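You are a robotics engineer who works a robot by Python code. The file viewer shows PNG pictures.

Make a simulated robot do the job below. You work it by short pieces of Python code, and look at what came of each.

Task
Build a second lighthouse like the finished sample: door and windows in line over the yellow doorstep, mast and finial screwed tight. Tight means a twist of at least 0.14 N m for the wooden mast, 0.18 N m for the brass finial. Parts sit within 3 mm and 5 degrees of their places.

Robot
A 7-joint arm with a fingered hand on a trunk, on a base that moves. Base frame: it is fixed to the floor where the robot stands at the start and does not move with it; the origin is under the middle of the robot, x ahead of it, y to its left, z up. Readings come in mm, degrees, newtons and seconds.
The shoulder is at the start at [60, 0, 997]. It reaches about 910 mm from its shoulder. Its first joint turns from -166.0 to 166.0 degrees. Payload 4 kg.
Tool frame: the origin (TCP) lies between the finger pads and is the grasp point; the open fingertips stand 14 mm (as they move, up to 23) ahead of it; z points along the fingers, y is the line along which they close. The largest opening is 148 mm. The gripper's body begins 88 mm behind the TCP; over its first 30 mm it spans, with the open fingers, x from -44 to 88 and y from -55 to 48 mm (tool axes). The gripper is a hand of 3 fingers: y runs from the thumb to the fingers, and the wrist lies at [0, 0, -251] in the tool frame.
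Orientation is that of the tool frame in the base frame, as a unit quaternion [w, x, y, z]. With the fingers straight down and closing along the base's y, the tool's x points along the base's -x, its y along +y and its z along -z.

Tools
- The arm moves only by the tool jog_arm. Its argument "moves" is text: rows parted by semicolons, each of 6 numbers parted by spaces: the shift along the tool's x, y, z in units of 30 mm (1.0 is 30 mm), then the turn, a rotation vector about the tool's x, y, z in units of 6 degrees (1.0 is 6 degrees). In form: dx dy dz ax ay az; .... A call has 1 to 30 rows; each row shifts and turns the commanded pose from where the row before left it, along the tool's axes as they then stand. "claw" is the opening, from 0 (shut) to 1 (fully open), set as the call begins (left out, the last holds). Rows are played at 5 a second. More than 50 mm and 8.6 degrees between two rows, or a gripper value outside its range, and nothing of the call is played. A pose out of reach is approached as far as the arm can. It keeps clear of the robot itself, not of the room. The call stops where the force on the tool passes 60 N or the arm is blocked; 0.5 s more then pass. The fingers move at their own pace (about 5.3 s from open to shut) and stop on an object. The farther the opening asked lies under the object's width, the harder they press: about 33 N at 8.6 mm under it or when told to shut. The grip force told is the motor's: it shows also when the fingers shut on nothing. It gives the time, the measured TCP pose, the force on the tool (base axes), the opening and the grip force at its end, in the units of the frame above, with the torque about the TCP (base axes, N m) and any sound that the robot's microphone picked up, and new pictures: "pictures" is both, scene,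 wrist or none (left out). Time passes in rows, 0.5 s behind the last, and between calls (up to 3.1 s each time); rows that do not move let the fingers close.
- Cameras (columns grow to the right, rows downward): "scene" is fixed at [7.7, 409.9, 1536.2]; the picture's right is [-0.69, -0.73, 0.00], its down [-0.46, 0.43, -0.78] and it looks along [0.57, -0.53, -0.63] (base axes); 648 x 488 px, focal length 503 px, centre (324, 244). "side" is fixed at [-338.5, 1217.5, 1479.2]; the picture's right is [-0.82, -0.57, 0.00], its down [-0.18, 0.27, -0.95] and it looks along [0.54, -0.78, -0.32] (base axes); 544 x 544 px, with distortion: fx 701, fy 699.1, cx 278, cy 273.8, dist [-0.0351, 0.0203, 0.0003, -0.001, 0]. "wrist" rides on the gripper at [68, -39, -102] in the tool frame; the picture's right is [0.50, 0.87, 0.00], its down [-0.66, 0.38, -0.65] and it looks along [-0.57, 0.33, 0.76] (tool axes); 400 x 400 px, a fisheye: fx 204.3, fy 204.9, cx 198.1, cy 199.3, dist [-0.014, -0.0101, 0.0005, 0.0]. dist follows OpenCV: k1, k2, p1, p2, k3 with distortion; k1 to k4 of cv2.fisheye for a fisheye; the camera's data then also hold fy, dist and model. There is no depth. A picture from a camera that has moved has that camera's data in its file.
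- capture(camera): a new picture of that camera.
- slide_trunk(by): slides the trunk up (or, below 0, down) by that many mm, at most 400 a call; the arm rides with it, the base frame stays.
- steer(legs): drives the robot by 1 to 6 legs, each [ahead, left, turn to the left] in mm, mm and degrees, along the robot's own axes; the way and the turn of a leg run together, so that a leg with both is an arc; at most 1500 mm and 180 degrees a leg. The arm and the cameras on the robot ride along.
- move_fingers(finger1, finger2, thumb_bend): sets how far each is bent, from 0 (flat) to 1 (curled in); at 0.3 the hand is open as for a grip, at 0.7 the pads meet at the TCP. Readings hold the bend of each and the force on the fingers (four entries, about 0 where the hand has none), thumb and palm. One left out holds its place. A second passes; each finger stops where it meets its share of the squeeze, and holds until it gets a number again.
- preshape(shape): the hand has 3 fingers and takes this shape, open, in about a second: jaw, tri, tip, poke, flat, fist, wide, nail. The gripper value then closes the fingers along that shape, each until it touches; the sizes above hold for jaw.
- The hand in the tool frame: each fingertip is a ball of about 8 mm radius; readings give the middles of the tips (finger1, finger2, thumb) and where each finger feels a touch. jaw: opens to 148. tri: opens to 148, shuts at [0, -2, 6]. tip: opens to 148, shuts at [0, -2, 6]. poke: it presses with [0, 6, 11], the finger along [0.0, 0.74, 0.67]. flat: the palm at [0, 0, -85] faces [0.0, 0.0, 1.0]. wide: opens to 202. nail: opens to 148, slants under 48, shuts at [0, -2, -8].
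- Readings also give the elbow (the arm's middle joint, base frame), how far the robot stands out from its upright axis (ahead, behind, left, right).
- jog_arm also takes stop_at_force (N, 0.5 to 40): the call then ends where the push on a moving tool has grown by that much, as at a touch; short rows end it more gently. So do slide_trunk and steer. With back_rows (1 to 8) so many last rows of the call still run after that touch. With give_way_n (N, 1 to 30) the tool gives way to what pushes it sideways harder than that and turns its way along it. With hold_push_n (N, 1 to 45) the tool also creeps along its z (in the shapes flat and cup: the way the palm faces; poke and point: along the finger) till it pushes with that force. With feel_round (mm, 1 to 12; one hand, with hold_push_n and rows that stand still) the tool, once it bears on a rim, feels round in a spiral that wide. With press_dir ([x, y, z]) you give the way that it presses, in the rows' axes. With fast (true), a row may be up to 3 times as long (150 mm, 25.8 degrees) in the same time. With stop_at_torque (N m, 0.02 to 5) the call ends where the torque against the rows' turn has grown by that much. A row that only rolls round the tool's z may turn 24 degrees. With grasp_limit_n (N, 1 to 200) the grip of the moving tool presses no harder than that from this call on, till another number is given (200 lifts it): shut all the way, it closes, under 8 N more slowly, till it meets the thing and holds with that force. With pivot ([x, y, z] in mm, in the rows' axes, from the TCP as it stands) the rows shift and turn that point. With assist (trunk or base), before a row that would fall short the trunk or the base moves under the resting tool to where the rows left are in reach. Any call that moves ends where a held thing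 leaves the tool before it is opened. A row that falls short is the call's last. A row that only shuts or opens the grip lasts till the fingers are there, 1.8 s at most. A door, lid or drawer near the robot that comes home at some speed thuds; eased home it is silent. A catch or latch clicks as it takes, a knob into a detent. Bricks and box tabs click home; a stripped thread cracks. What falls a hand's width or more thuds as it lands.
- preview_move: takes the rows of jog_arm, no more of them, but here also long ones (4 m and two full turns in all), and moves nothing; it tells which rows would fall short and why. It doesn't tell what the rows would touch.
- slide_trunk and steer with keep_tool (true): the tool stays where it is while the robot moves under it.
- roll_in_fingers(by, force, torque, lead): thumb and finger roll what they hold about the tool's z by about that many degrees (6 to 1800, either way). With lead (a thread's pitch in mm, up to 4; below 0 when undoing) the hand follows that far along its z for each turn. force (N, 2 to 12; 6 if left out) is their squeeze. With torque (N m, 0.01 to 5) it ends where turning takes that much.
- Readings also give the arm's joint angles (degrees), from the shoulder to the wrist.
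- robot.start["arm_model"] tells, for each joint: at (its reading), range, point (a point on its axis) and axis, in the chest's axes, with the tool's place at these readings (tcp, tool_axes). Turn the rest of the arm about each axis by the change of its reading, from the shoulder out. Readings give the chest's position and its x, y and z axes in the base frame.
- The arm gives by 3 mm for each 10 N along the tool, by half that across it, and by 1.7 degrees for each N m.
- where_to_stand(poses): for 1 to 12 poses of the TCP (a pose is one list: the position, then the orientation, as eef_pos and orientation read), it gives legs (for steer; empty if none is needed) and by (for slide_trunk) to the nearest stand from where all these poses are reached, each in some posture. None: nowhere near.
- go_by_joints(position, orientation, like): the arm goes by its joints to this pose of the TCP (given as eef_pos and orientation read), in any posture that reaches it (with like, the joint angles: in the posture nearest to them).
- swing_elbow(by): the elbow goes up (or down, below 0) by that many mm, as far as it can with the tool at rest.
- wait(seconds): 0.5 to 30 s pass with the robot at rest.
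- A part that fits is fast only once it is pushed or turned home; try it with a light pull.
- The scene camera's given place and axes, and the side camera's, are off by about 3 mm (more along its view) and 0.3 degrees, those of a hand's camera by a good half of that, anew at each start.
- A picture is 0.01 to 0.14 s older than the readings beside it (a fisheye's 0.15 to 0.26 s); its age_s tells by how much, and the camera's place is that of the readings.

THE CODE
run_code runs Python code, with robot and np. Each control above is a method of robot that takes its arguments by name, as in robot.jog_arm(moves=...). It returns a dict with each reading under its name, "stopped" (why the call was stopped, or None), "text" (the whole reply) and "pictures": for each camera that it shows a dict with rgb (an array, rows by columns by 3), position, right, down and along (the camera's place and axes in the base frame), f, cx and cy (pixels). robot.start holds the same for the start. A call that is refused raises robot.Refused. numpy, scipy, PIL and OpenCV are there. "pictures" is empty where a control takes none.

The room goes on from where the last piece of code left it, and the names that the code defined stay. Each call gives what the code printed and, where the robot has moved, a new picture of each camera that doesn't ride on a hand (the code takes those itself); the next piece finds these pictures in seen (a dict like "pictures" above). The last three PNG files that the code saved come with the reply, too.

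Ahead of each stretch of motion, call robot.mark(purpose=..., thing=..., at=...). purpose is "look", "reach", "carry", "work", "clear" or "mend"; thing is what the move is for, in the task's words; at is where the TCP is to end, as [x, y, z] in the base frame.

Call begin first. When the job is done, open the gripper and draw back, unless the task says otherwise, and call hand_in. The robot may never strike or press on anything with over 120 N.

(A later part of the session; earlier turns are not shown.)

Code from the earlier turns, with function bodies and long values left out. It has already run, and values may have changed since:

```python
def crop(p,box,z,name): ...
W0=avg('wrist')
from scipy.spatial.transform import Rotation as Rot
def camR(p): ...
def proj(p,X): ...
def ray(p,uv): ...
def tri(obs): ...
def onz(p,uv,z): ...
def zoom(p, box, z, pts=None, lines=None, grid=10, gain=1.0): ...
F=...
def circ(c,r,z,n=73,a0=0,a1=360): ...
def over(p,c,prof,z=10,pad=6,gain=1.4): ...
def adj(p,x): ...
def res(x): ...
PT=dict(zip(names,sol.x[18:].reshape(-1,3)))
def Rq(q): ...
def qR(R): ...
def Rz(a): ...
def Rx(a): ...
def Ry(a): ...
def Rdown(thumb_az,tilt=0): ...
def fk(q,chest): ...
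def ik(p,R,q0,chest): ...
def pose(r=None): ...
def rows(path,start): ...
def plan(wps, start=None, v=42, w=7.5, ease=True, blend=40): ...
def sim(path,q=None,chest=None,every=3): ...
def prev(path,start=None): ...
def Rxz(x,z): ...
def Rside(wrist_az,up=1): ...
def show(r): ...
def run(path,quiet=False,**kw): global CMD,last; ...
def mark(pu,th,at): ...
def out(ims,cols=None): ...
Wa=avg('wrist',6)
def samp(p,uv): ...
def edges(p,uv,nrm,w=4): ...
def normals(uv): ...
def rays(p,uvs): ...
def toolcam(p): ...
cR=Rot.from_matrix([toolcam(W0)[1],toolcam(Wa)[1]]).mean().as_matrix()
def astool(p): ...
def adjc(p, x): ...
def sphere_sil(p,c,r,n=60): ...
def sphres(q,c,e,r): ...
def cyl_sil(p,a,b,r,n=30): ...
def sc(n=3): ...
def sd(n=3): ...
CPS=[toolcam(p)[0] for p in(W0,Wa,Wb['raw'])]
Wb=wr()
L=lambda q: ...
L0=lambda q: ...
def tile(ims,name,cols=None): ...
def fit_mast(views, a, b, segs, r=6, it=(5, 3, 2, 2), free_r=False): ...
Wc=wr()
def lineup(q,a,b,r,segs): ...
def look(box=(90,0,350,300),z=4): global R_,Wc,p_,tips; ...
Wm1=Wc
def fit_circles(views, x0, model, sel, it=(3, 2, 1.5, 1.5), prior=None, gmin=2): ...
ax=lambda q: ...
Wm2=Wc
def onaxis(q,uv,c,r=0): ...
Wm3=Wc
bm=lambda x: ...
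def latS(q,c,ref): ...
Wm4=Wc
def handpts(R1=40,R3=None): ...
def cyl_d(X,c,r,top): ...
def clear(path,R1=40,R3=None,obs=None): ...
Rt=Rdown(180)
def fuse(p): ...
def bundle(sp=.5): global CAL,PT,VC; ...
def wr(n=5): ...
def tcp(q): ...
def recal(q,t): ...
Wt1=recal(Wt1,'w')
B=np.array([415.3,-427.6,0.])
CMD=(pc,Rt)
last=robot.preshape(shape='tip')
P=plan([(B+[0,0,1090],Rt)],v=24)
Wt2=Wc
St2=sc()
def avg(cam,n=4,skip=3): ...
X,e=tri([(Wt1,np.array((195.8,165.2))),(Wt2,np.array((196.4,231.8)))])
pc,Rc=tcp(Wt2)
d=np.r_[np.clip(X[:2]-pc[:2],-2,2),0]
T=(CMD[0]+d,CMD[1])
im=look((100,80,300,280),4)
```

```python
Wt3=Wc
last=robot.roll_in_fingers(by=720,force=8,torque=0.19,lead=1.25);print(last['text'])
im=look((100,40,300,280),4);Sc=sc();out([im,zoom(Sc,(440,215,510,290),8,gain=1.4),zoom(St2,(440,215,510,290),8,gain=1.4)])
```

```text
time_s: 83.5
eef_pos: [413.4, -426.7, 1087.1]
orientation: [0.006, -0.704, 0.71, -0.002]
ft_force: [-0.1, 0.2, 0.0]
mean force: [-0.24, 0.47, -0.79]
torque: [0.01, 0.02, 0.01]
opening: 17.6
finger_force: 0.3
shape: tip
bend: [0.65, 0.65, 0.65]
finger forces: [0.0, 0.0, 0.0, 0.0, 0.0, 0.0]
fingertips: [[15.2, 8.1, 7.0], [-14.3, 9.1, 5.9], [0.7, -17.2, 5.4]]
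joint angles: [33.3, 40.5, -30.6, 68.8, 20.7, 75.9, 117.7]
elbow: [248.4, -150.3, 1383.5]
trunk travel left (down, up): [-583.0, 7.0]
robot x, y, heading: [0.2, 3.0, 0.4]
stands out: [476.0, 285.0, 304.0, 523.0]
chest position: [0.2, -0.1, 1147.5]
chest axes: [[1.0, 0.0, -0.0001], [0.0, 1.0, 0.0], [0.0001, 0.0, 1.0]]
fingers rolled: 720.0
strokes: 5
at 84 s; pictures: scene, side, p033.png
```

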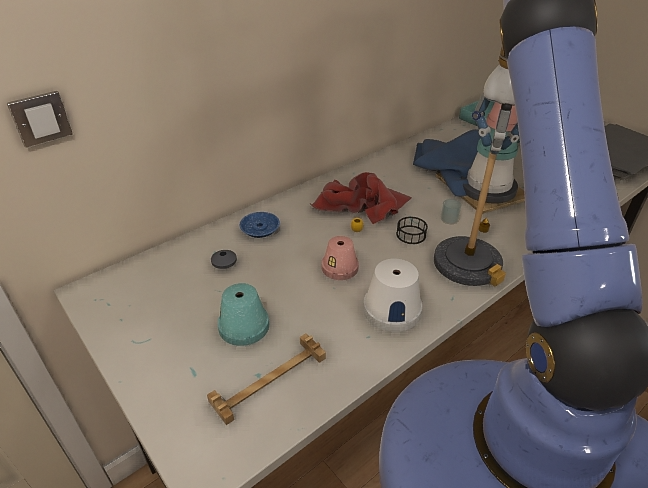

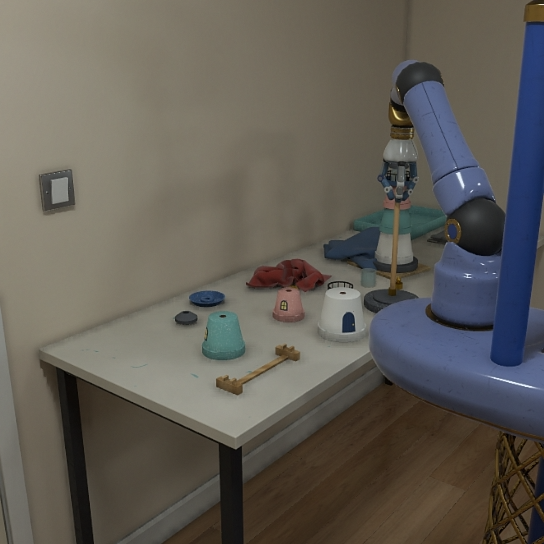

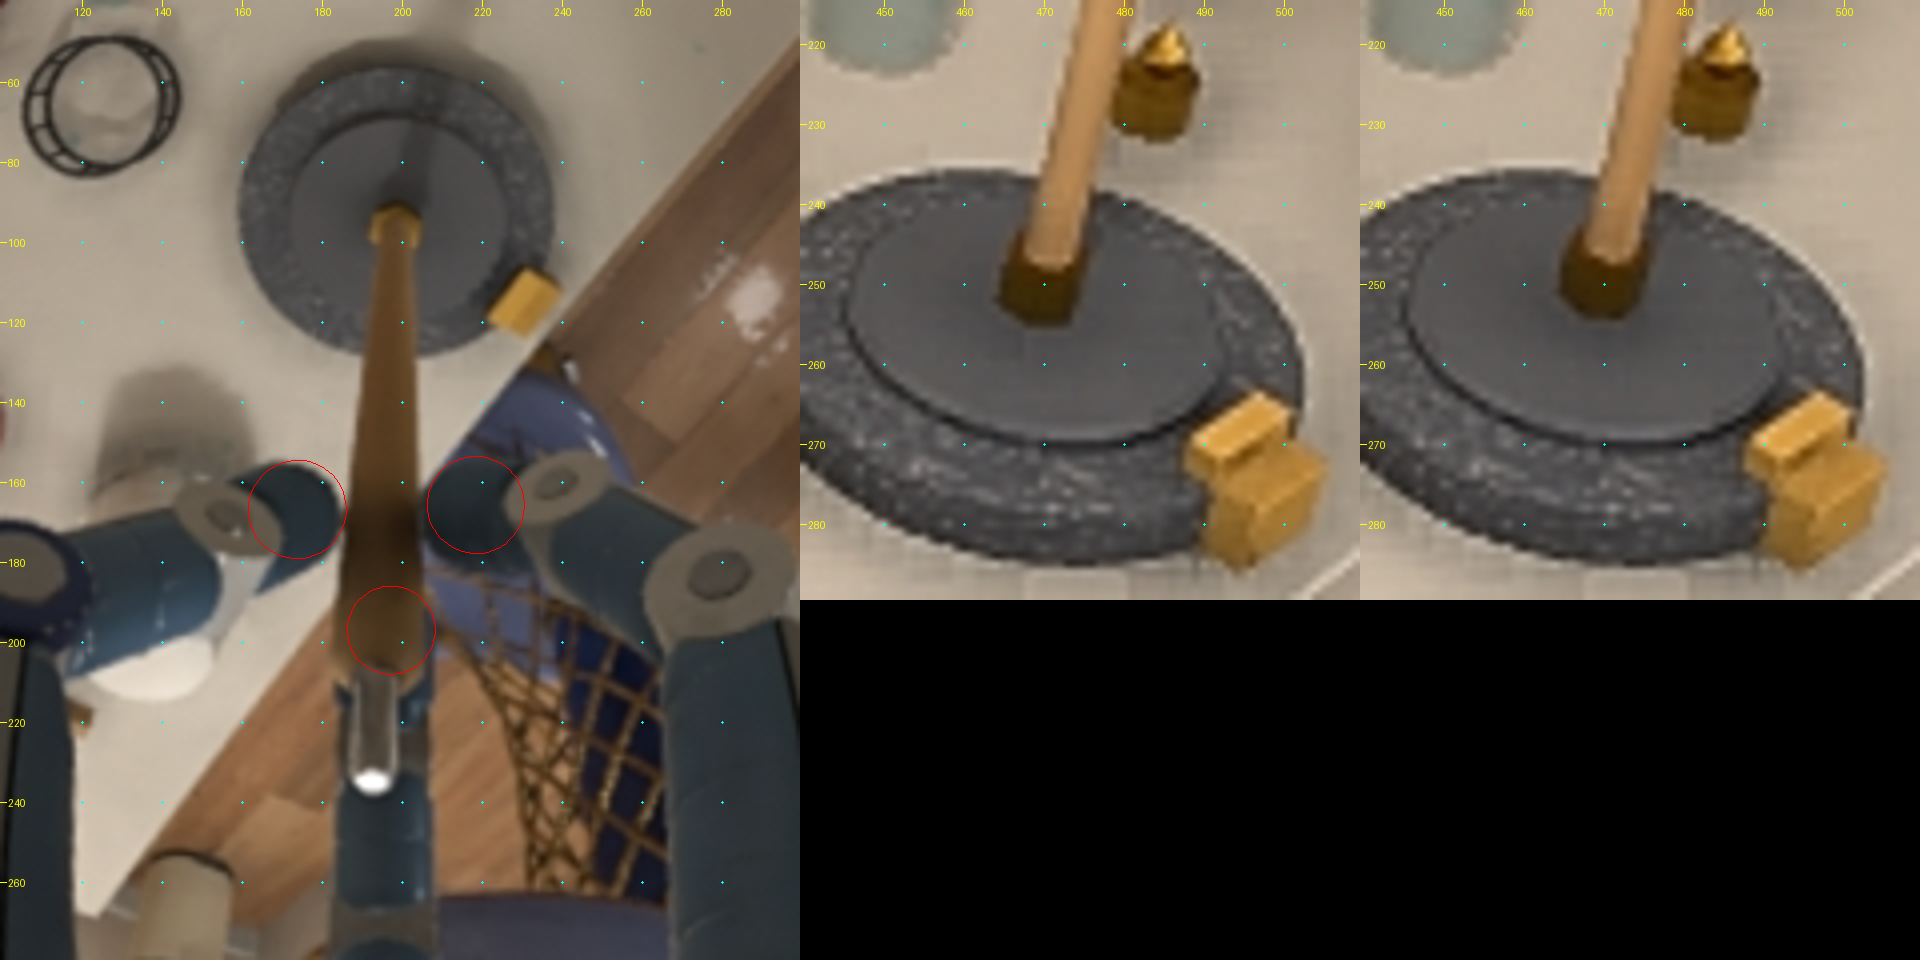

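```python
def thumb_az(R): return np.degrees(np.arctan2(-R[1,1],-R[0,1]))
def spin(total,step=23.5,lead=0):
    n=int(np.ceil(abs(total)/step));p,R=CMD
    return [(p+R@[0,0,lead*total*k/n/360],R@Rz(total*k/n)) for k in range(1,n+1)]
B=np.array([413.8,-427.0,0]);pc,Rc=tcp(Wc);CMD=(pc,pose()[1]);print(pc,thumb_az(CMD[1]))
T=(B+[0,0,1087],Rdown(thumb_az(CMD[1])+6));C0=CMD;CMD=T;P=[T]+spin(-276);CMD=C0
run(P,claw=0.16)
run([CMD],claw=0,grasp_limit_n=14)
im=look((140,140,260,260),5);out(im)
```

```text
[ 414.43 -426.81 1087.84] -0.4880869573591295
t 86.6 stop: None | pos [ 413.  -426.6 1085.9] dcmd [-0.8  0.4 -1.1] rot err [-0.02  0.23  0.42]
   ft_force [-0.4, 0.8, 0.2];   torque [-0.05, 0.0, -0.02];   opening 23.4;   finger_force 0.0;   bend [0.64, 0.64, 0.63];   finger forces [0.0, 0.0, 0.1, 0.0, 0.1, 0.1];   fingertips [[16.2, 9.1, 5.5], [-16.3, 10.2, 5.6], [0.6, -19.8, 5.7]];   joint angles [65.7, 39.7, 26.9, 69.1, -17.4, 75.3, -141.6];   joints allow a turn about the tool's z of [350.0, -40.0];   chest position [0.2, 0.1, 1147.0];
t 87.9 stop: None | pos [ 412.8 -427.  1085.5] dcmd [-1.   0.  -1.5] rot err [ 0.22  0.14 -0.15]
   ft_force [-0.1, 0.3, -0.2];   mean force [-0.1, 0.12, 0.27];   torque [0.02, 0.01, -0.03];   opening 8.6;   finger_force 9.7;   bend [0.69, 0.67, 0.67];   finger forces [8.0, 9.3, 0.1, 0.0, 10.1, 0.0];   fingertips [[8.8, 4.9, 6.0], [-11.2, 7.7, 6.6], [0.7, -12.9, 6.1]];   touch [[5.3, 1.6, 6.0], [-7.7, 3.3, 5.1], [-1.2, -7.6, 5.9]];   joint angles [65.7, 39.7, 26.8, 69.1, -17.3, 75.2, -141.3];   joints allow a turn about the tool's z of [350.0, -40.0];   chest position [0.2, -0.1, 1147.0];
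at 88 s; pictures: scene, side, p034.png
```

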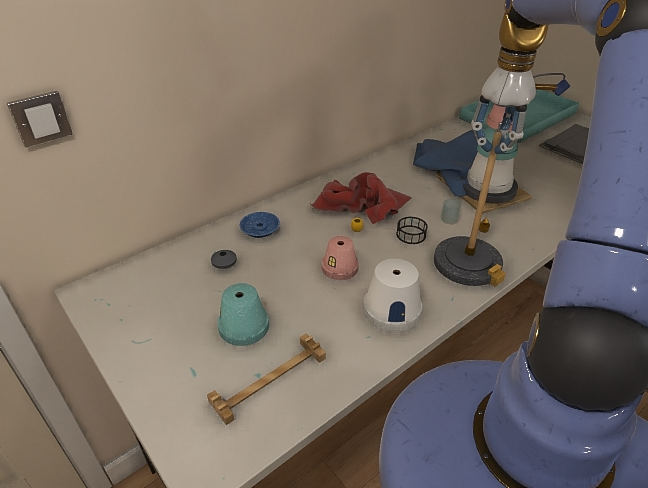

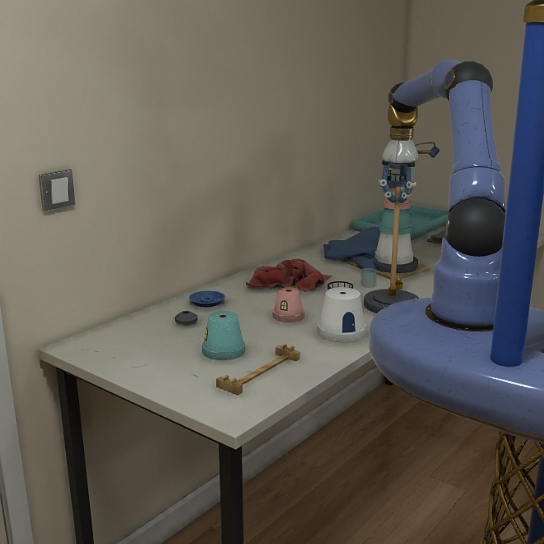

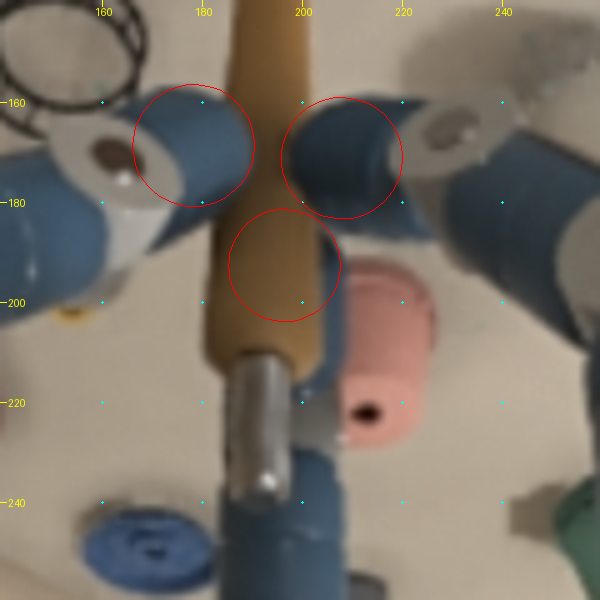

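```python
d=np.array([1.5,-0.7,0])
P=[(p+d,R) for p,R in spin(340,22,1.25)]
r=run(P,stop_at_torque=0.09);print(thumb_az(pose()[1]))
im=look((140,50,260,260),4);Sc=sc();out([im,zoom(Sc,(440,215,510,290),8,gain=1.4)])
```

```text
t 91.8 stop: None | pos [ 413.4 -427.3 1083.5] dcmd [-1.9  0.4 -2.3] rot err [ 0.06 -0.22 -0.41]
   ft_force [-1.8, 1.0, 0.2];   torque [-0.05, 0.0, -0.03];   opening 8.6;   finger_force 14.3;   bend [0.69, 0.68, 0.67];   finger forces [12.3, 13.1, 0.0, 0.0, 13.7, 0.0];   fingertips [[8.8, 4.9, 6.0], [-9.9, 7.4, 6.0], [0.7, -12.9, 6.1]];   touch [[5.6, 2.4, 6.0], [-5.8, 3.8, 6.3], [0.2, -7.7, 6.1]];   joint angles [26.8, 43.6, -42.8, 69.3, 28.9, 77.4, 171.5];   joints allow a turn about the tool's z of [10.0, -360.0];   chest position [-0.1, 0.0, 1147.1];
-58.89666869348019
at 92 s; pictures: scene, side, p035.png
```

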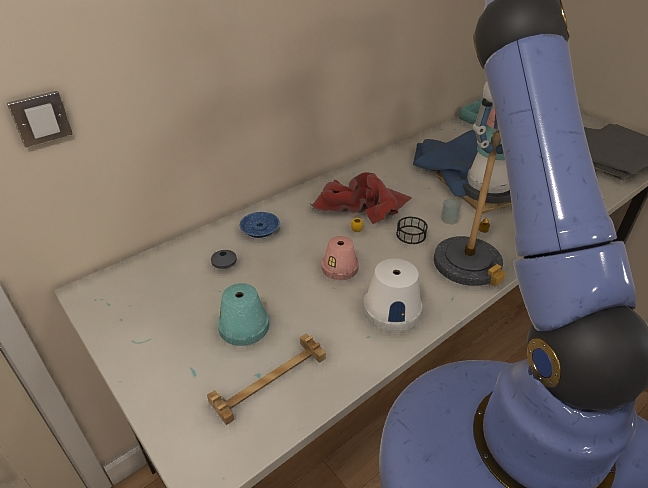

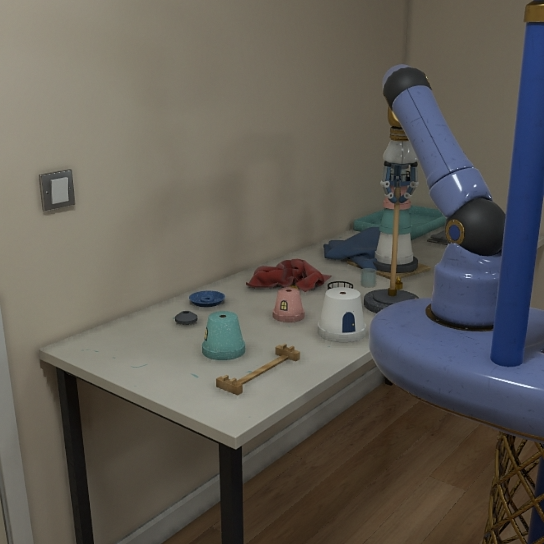

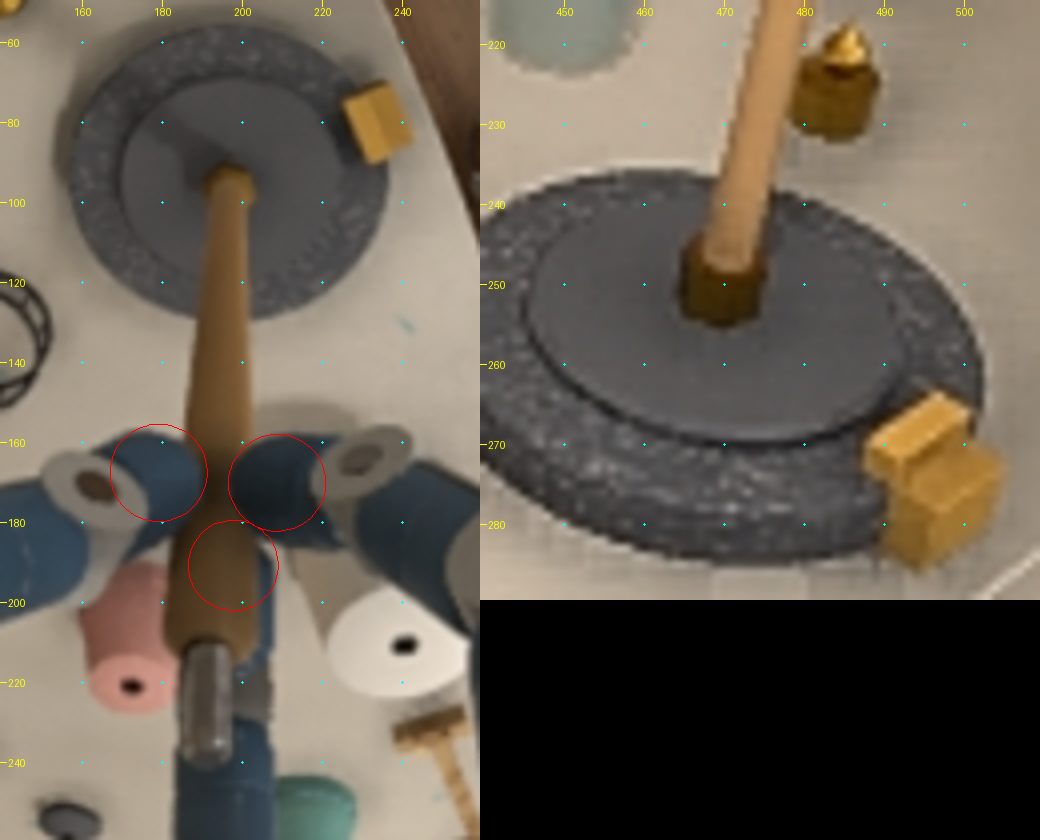

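```python
run([CMD],claw=0.15,quiet=True)
run(spin(-335),quiet=True)
run([CMD]*3,claw=0,grasp_limit_n=25)
a0=thumb_az(pose()[1])
r=run(spin(335,14,1.25),stop_at_torque=0.09);print('turned',(a0-thumb_az(pose()[1]))%360)
im=look((140,50,260,260),4);Sc=sc();out([im,zoom(Sc,(440,215,510,290),8,gain=1.4)])
```

```text
t 98.7 stop: None | pos [ 415.  -427.7 1084. ] dcmd [-0.3  0.  -1.8] rot err [ 0.09  0.35 -0.32]
   ft_force [-0.8, -2.4, -1.0];   mean force [-0.41, -0.6, 0.21];   torque [-0.05, 0.01, -0.02];   opening 10.6;   finger_force 25.4;   bend [0.68, 0.69, 0.68];   finger forces [21.3, 20.7, 0.0, 0.1, 23.0, 0.1];   fingertips [[9.9, 7.1, 5.0], [-9.8, 5.5, 4.6], [0.2, -10.5, 4.4]];   touch [[6.4, 3.1, 5.1], [-6.0, 4.5, 5.3], [-1.2, -5.7, 5.5]];   joint angles [64.6, 39.8, 25.2, 68.7, -16.4, 75.0, -136.5];   joints allow a turn about the tool's z of [340.0, -40.0];   chest position [0.3, -0.5, 1147.0];
t 103.9 stop: None | pos [ 414.9 -427.6 1083.1] dcmd [-0.4  0.1 -1.6] rot err [-0.14  0.08 -0.19]
   ft_force [-1.7, -0.7, -2.7];   torque [-0.02, 0.03, 0.02];   opening 10.4;   finger_force 24.9;   bend [0.68, 0.69, 0.68];   finger forces [21.0, 21.8, 0.0, 0.0, 23.9, 0.0];   fingertips [[10.8, 5.7, 4.5], [-9.8, 5.5, 4.6], [0.2, -10.5, 4.4]];   touch [[7.0, 3.9, 4.6], [-5.6, 3.8, 5.0], [-0.1, -6.1, 4.9]];   joint angles [26.7, 43.9, -42.9, 68.7, 28.8, 77.8, 171.5];   joints allow a turn about the tool's z of [10.0, -360.0];   chest position [0.2, 0.7, 1148.6];
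turned 334.8634147458806
at 104 s; pictures: scene, side, p036.png
```

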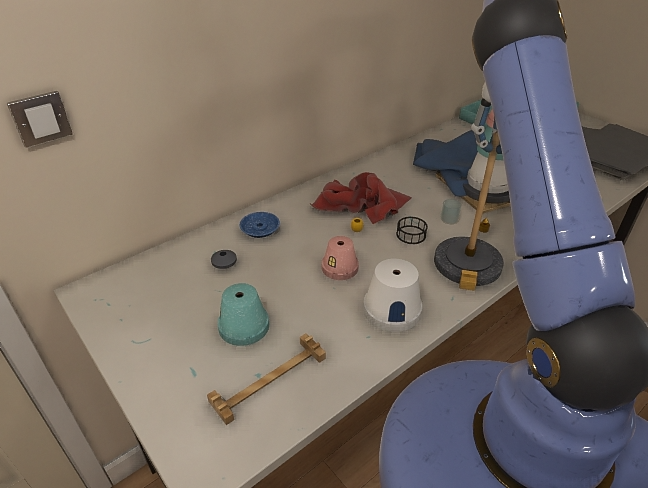

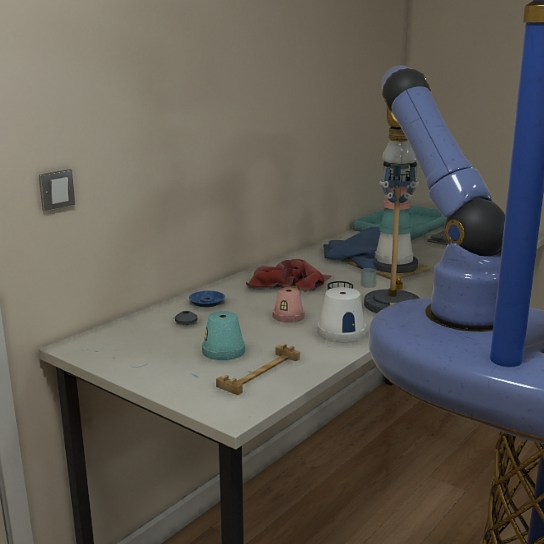

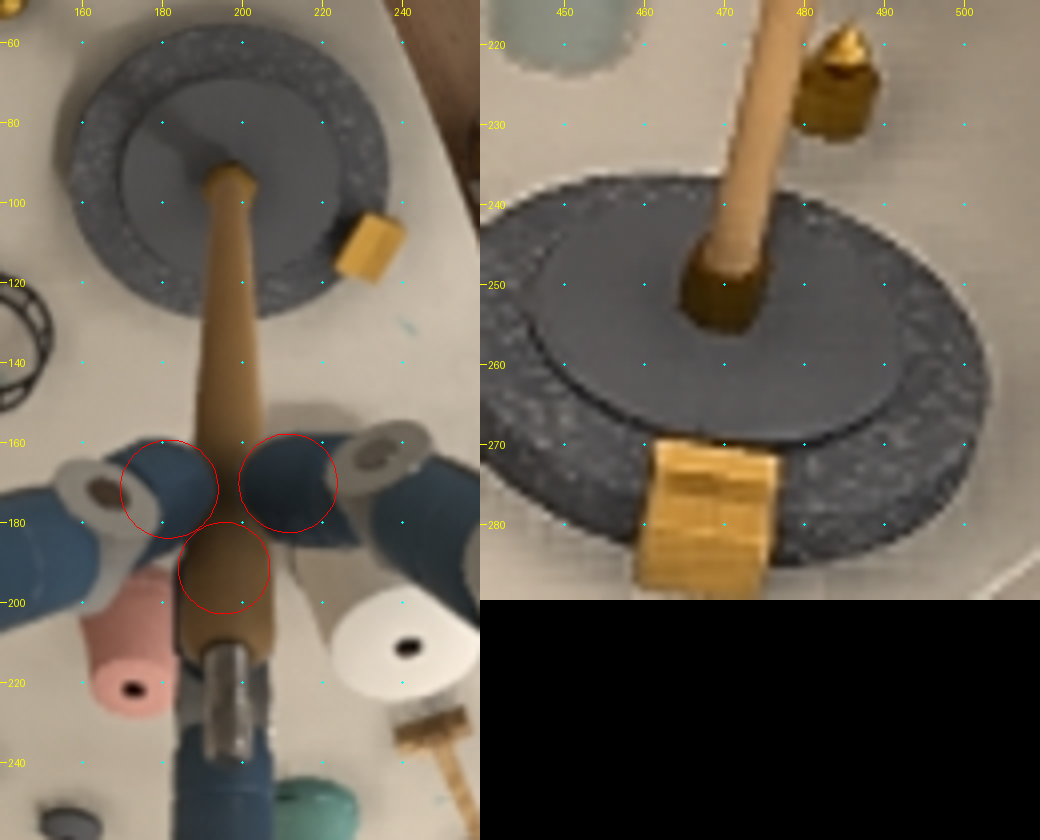

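```python
run([CMD],claw=0.15,quiet=True)
run(spin(-235),quiet=True)
run([CMD]*3,claw=0,grasp_limit_n=32)
r=run([CMD]*5,hold_push_n=18)
S_before=sc()
a0=thumb_az(pose()[1]);print(a0)
CMD=(CMD[0],Rdown(a0))
r=run(spin(90,3),stop_at_torque=0.2,hold_push_n=18);print('turned',(a0-thumb_az(pose()[1]))%360)
im=look((140,50,260,260),4);Sc=sc();out([im,zoom(Sc,(440,215,510,295),8,gain=1.4),zoom(S_before,(440,215,510,295),8,gain=1.4)])
```

```text
t 110.5 stop: None | pos [ 415.7 -427.2 1083.7] dcmd [ 0.4  0.5 -1. ] rot err [-0.08  0.08 -0.24]
   ft_force [-2.0, 0.4, -0.6];   mean force [-0.86, 0.15, 0.01];   torque [-0.03, -0.01, -0.01];   opening 8.6;   finger_force 31.8;   bend [0.69, 0.69, 0.67];   finger forces [28.2, 28.9, 0.1, 0.1, 30.7, 0.0];   fingertips [[8.5, 5.8, 5.3], [-9.2, 4.8, 7.2], [-0.1, -12.0, 5.4]];   touch [[6.3, 3.9, 5.2], [-5.3, 3.3, 6.7], [-0.4, -8.0, 5.5]];   joint angles [52.4, 37.6, 3.6, 69.0, -2.2, 73.4, -45.2];   joints allow a turn about the tool's z of [240.0, -140.0];   chest position [-0.3, 1.0, 1148.5];
t 111.7 stop: None | pos [ 414.7 -426.2 1081.5] dcmd [-0.6  1.5 -3.2] rot err [-0.33 -0.15 -0.24]
   ft_force [-2.7, -1.5, 17.8];   mean force [-1.25, -0.51, 13.01];   torque [0.02, 0.05, -0.04];   opening 9.6;   finger_force 32.0;   bend [0.69, 0.69, 0.67];   finger forces [33.7, 34.1, 0.0, 0.0, 36.8, 0.0];   fingertips [[8.5, 5.8, 5.3], [-8.2, 6.3, 4.7], [-0.1, -12.0, 5.4]];   touch [[4.9, 3.7, 3.9], [-4.8, 3.5, 5.7], [0.2, -8.1, 5.0]];   joint angles [52.3, 37.7, 3.5, 69.4, -2.3, 72.7, -45.1];   joints allow a turn about the tool's z of [240.0, -140.0];   chest position [-1.5, 0.1, 1147.2];
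176.27392113456514
t 118.1 stop: None | pos [ 414.7 -426.3 1080.6] dcmd [ 0.  -0.1 -0.9] rot err [-0.13 -0.34  0.4 ]
   ft_force [-1.7, -0.1, 18.4];   torque [0.04, 0.06, 0.04];   opening 10.2;   finger_force 33.2;   bend [0.69, 0.69, 0.67];   finger forces [34.7, 34.7, 0.0, 0.1, 35.7, 0.1];   fingertips [[8.5, 5.8, 5.3], [-8.2, 6.3, 4.7], [-0.1, -12.0, 5.4]];   touch [[4.8, 4.1, 5.1], [-5.2, 3.9, 4.6], [0.7, -6.8, 4.5]];   joint angles [41.2, 38.4, -15.7, 69.5, 10.2, 73.1, 36.8];   joints allow a turn about the tool's z of [150.0, -230.0];   chest position [-1.5, 0.3, 1147.2];
turned 89.59646159027668
at 118 s; pictures: scene, side, p037.png
```

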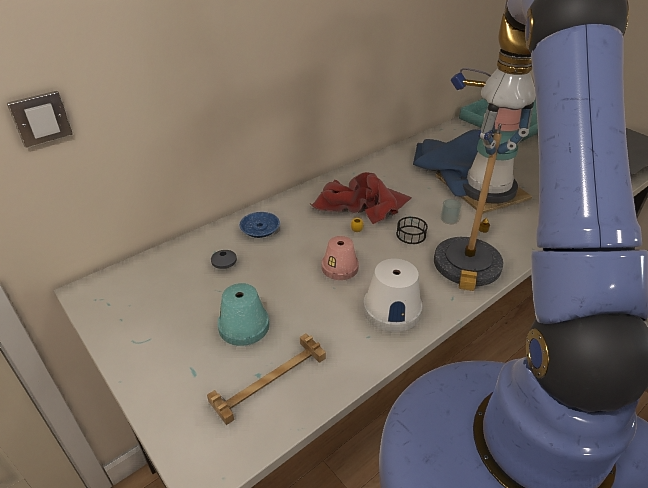

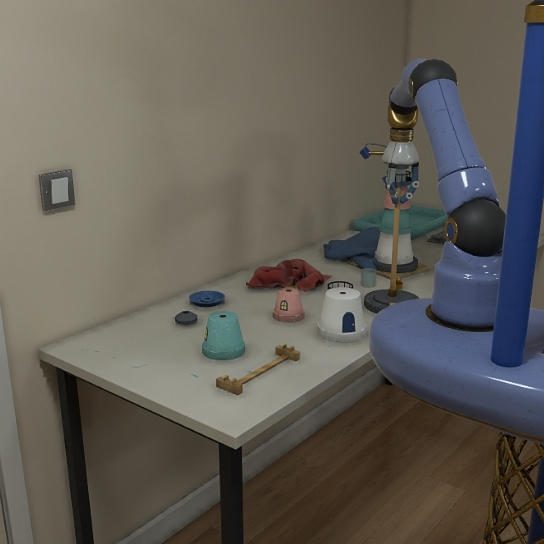

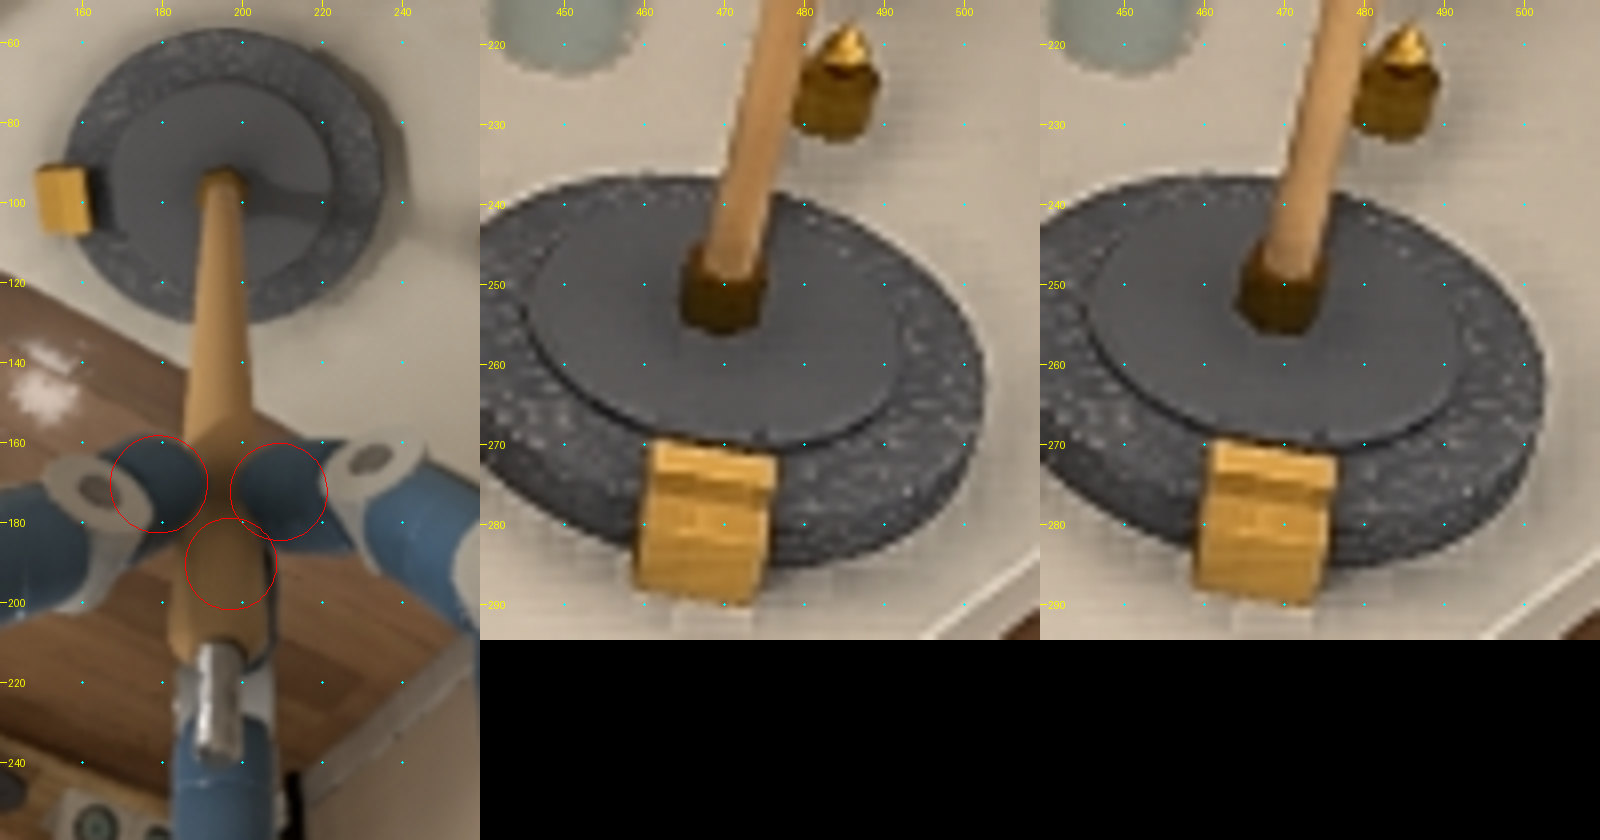

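```python
a0=thumb_az(pose()[1]);CMD=(CMD[0],Rdown(a0))
r=run(spin(138,5),stop_at_torque=0.18,hold_push_n=18);print('turned',(a0-thumb_az(pose()[1]))%360)
S_before=Sc
im=look((140,50,260,260),4);Sc=sc();out([im,zoom(Sc,(440,215,510,295),8,gain=1.4),zoom(S_before,(440,215,510,295),8,gain=1.4)])
```

```text
t 124.1 stop: None | pos [ 413.3 -427.9 1035. ] dcmd [ -1.4  -1.6 -45.6] rot err [-0.03 -0.62 -0.25]
   ft_force [-5.5, -3.8, 14.9];   torque [0.04, -0.28, 0.05];   opening 9.0;   finger_force 31.9;   bend [0.72, 0.77, 0.68];   finger forces [0.0, 0.8, 0.0, 0.0, 0.1, 11.6];   fingertips [[8.8, -5.2, 0.9], [8.5, 7.2, -3.1], [0.0, -6.9, 2.9]];   touch [None, [-10.5, 7.1, -11.9], None];   joint angles [25.8, 46.6, -43.4, 73.9, 32.3, 71.3, 161.5];   joints allow a turn about the tool's z of [20.0, -360.0];   chest position [-1.7, -0.4, 1147.3];
turned 138.25048237372351
at 124 s; pictures: scene, side, p038.png
```

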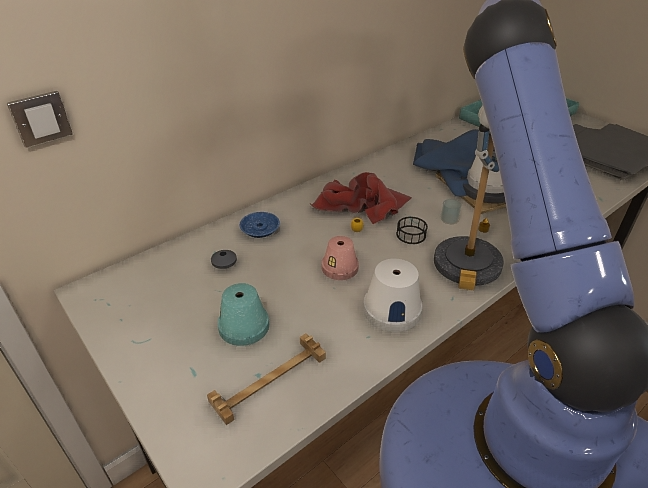

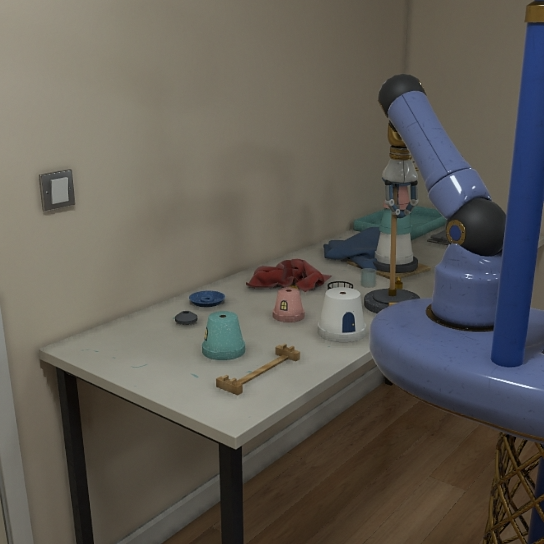

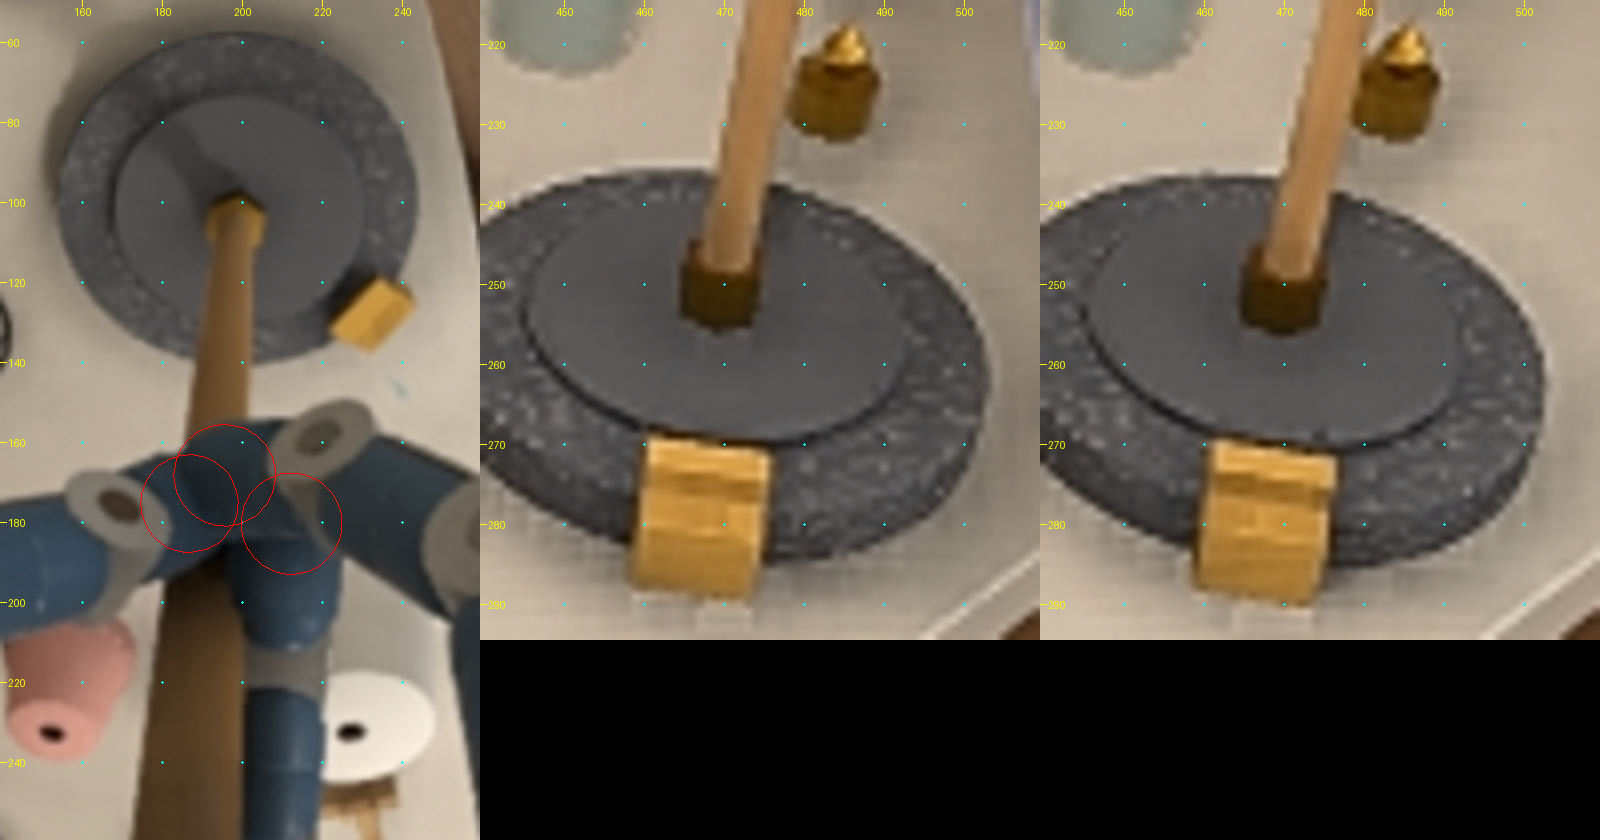

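```python
B=np.array([414.4,-427.2,0]);mark('mend','mast',B+[0,0,1083])
a0=thumb_az(pose()[1]);R0=Rdown(a0);p0=CMD[0].copy()
run([(p0+[0,0,2],R0)]*6,claw=0.22,grasp_limit_n=20)
im=look((140,50,260,300),3)
run([(p0+[0,0,z],R0) for z in(4,6,8,11)])
im2=look((140,50,260,300),3);Sc=sc();out([im,im2,zoom(Sc,(440,215,510,295),8,gain=1.4)])
```

```text
t 125.5 stop: None | pos [ 414.3 -425.8 1036.7] dcmd [ 1.   2.1 -0.3] rot err [0.22 0.08 0.  ]
   ft_force [-3.2, -1.9, 10.5];   mean force [-3.81, -2.33, 10.98];   torque [0.29, -0.41, 0.0];   opening 31.9;   finger_force 0.0;   bend [0.61, 0.61, 0.61];   finger forces [0.2, 0.0, 0.1, 0.0, 0.1, 11.7];   fingertips [[20.4, 11.9, 5.9], [-21.1, 11.9, 5.0], [0.0, -24.6, 5.9]];   joint angles [25.8, 46.9, -43.5, 73.2, 32.0, 72.2, 161.9];   joints allow a turn about the tool's z of [20.0, -360.0];   chest position [-1.3, -0.4, 1147.2];
t 127.3 stop: None | pos [ 415.4 -426.5 1038.9] dcmd [ 2.1  1.4 -7.1] rot err [0.06 0.87 0.  ]
   ft_force [-0.2, 0.5, 0.0];   torque [0.0, 0.03, 0.01];   opening 31.9;   finger_force 0.1;   bend [0.61, 0.61, 0.61];   finger forces [0.0, 0.1, 0.0, 0.0, 0.0, 0.0];   fingertips [[20.4, 11.9, 5.9], [-21.1, 11.9, 5.0], [0.0, -24.6, 5.9]];   joint angles [25.4, 47.0, -43.9, 72.5, 31.4, 72.9, 162.6];   joints allow a turn about the tool's z of [20.0, -360.0];   chest position [0.5, 0.1, 1147.6];
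at 127 s; pictures: scene, side, p039.png
```

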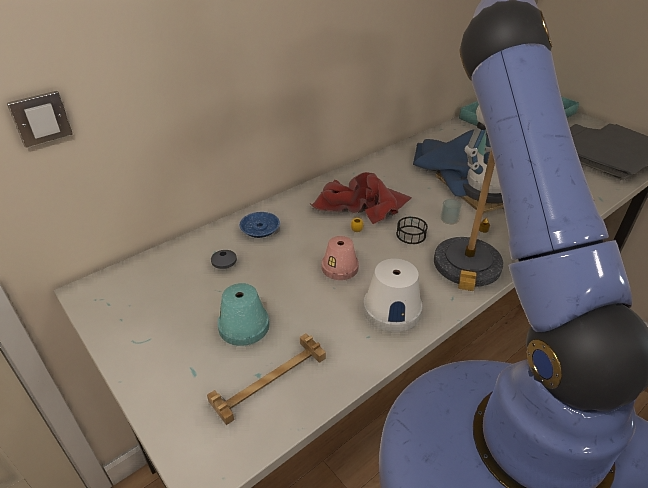

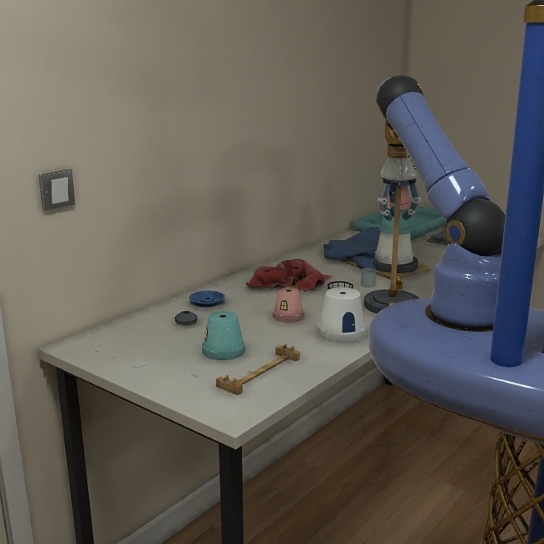

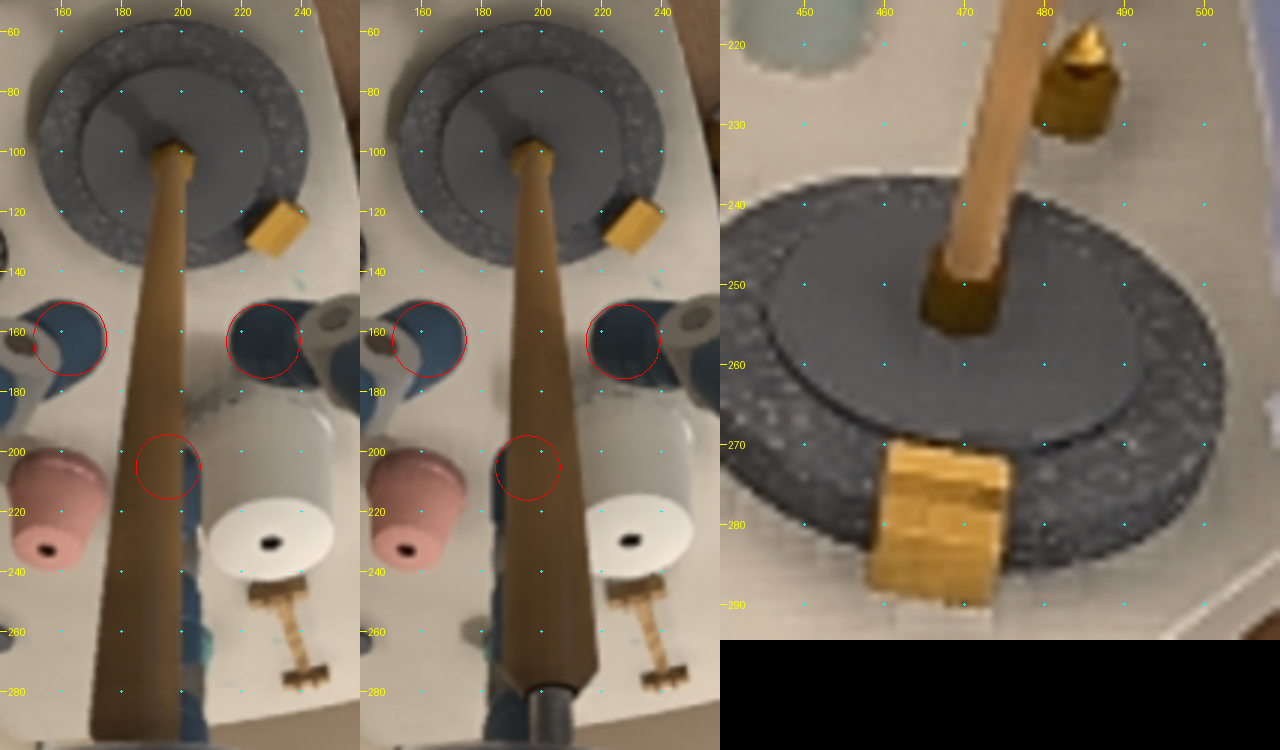

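```python
pc,Rc=tcp(Wc);CMD=(pc,pose()[1]);a0=thumb_az(CMD[1]);mark('work','mast',B+[0,0,1060])
P=[(B+[0,0,1042+18*k/10],Rdown(a0+5+21*k)) for k in range(11)]
run(P,claw=0.15,quiet=True)
run([CMD]*4,claw=0,grasp_limit_n=18)
run([(CMD[0]-[0,0,z],CMD[1]) for z in(1.5,3,4,4,4)])
ims=[look((150,70,250,210),4)]
def brief(r=None):
    r=r or last;T=np.array(r['fingertips']);c=T.mean(0);ph=(np.degrees(np.arctan2(T[:,1]-c[1],T[:,0]-c[0]))-[30,150,-90]+180)%360-180
    print('az %.1f'%thumb_az(pose(r)[1]),'z',r['eef_pos'][2],'F',r['ft_force'],'tq',r['torque'],'ff',[r['finger forces'][i] for i in(0,1,4)],'c',c.round(1),'phi',ph.round(),r['stopped'] or '',r.get('sound',''))
brief()
for k in range(2):
    r=run(spin(8,4)+[spin(8,4)[-1]],quiet=True,stop_at_torque=0.15);brief();ims.append(look((150,70,250,210),4))
out(ims)
```

```text
t 131.7 stop: None | pos [ 414.1 -427.4 1059.5] dcmd [-0.3 -0.2 -0.5] rot err [-0.12 -0.23 -0.1 ]
   ft_force [-0.7, 0.0, -0.3];   mean force [-0.23, 0.13, -0.1];   torque [-0.04, 0.0, -0.01];   opening 10.4;   finger_force 12.5;   bend [0.68, 0.69, 0.67];   finger forces [11.4, 10.4, 0.0, 0.0, 12.0, 0.0];   fingertips [[9.9, 6.0, 4.8], [-8.9, 5.2, 4.8], [0.3, -13.0, 5.9]];   touch [[6.8, 2.6, 5.0], [-3.9, 2.2, 5.1], [-0.3, -8.3, 5.7]];   joint angles [50.3, 38.4, 0.0, 71.9, 0.1, 69.5, -33.6];   joints allow a turn about the tool's z of [230.0, -160.0];   chest position [0.5, 0.1, 1147.6];
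t 133.0 stop: None | pos [ 413.1 -426.7 1058.6] dcmd [-1.3  0.5  2.6] rot err [-0.14 -0.39 -0.1 ]
   ft_force [-0.1, 1.6, 3.5];   mean force [-0.04, 0.42, 4.28];   torque [0.03, 0.03, 0.01];   opening 11.1;   finger_force 17.5;   bend [0.68, 0.69, 0.66];   finger forces [16.7, 16.1, 0.0, 0.0, 17.5, 0.0];   fingertips [[8.7, 7.4, 4.6], [-8.7, 4.8, 5.4], [0.2, -12.6, 4.8]];   touch [[5.9, 2.9, 5.4], [-4.0, 3.2, 5.0], [-0.2, -7.7, 4.9]];   joint angles [50.4, 38.4, 0.0, 72.1, 0.1, 69.2, -33.7];   joints allow a turn about the tool's z of [230.0, -160.0];   chest position [0.3, 0.4, 1147.6];
az 163.3 z 1058.6 F [-0.1, 1.6, 3.5] tq [0.03, 0.03, 0.01] ff [16.7, 16.1, 17.5] c [ 0.1 -0.1  4.9] phi [11.  1.  1.]  
az 155.6 z 1058.5 F [-0.3, -0.8, 4.7] tq [0.02, 0.01, 0.02] ff [18.1, 14.5, 18.9] c [ 1.1 -0.4  5. ] phi [ 5. -7. -4.]  
az 147.6 z 1058.4 F [-0.2, -2.0, 7.0] tq [0.02, 0.0, 0.1] ff [19.7, 14.1, 21.3] c [ 1.4 -0.3  4.9] phi [  1. -13.  -6.]
at 135 s; pictures: scene, side, p040.png
```

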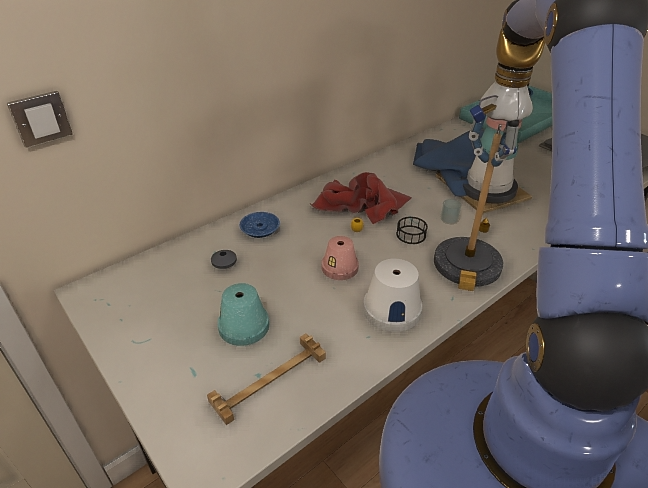

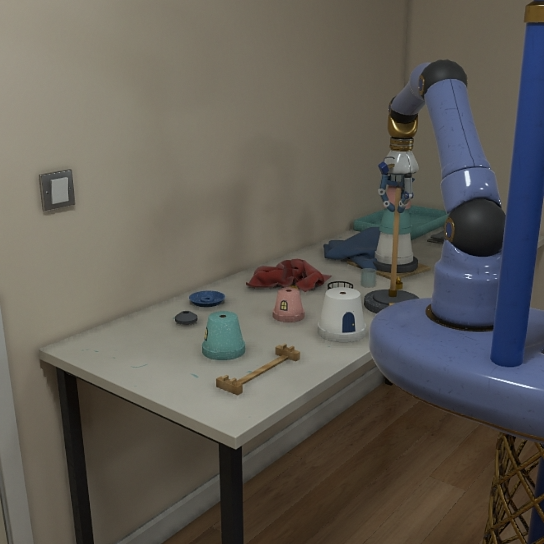

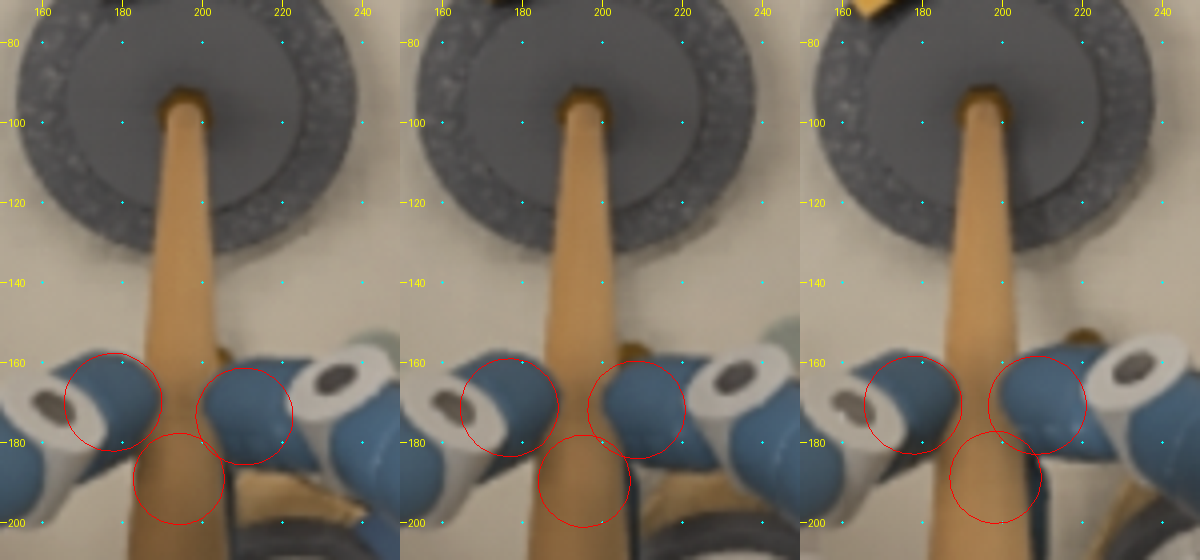

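```python
TQ=[]
for k in range(5):
    f=np.array(last.get('mean force',last['ft_force']));d=np.r_[np.clip(f[:2]*0.22,-.6,.6),-0.3 if f[2]<8 else 0]
    P=[(p+d,R) for p,R in spin(6,3)]
    r=run(P+[P[-1]]*2,quiet=True,stop_at_torque=0.15);brief();t=[r['torque'][2]]
    last=robot.wait(seconds=0.5);t.append(last['torque'][2]);TQ.append(t);print('   ',t,last['mean force'])
    T=np.array(last['fingertips']);c=T.mean(0);ph=(np.degrees(np.arctan2(T[:,1]-c[1],T[:,0]-c[0]))-[30,150,-90]+180)%360-180
    if np.mean(t)>0.175 or np.ptp(ph)>30 or min(last['finger forces'][i] for i in(0,1,4))<7:break
Sc=sc();out([look((140,50,260,230),4),zoom(Sc,(440,215,510,295),8,gain=1.4)])
```

```text
az 141.7 z 1058.4 F [-0.9, -2.1, 5.1] tq [0.01, 0.04, 0.18] ff [19.6, 15.0, 21.8] c [ 1.7 -0.2  5. ] phi [ -0. -11.  -7.]  
    [0.18, 0.18] [-1.0, -1.11, 5.09]
at 136 s; pictures: scene, side, p041.png
```

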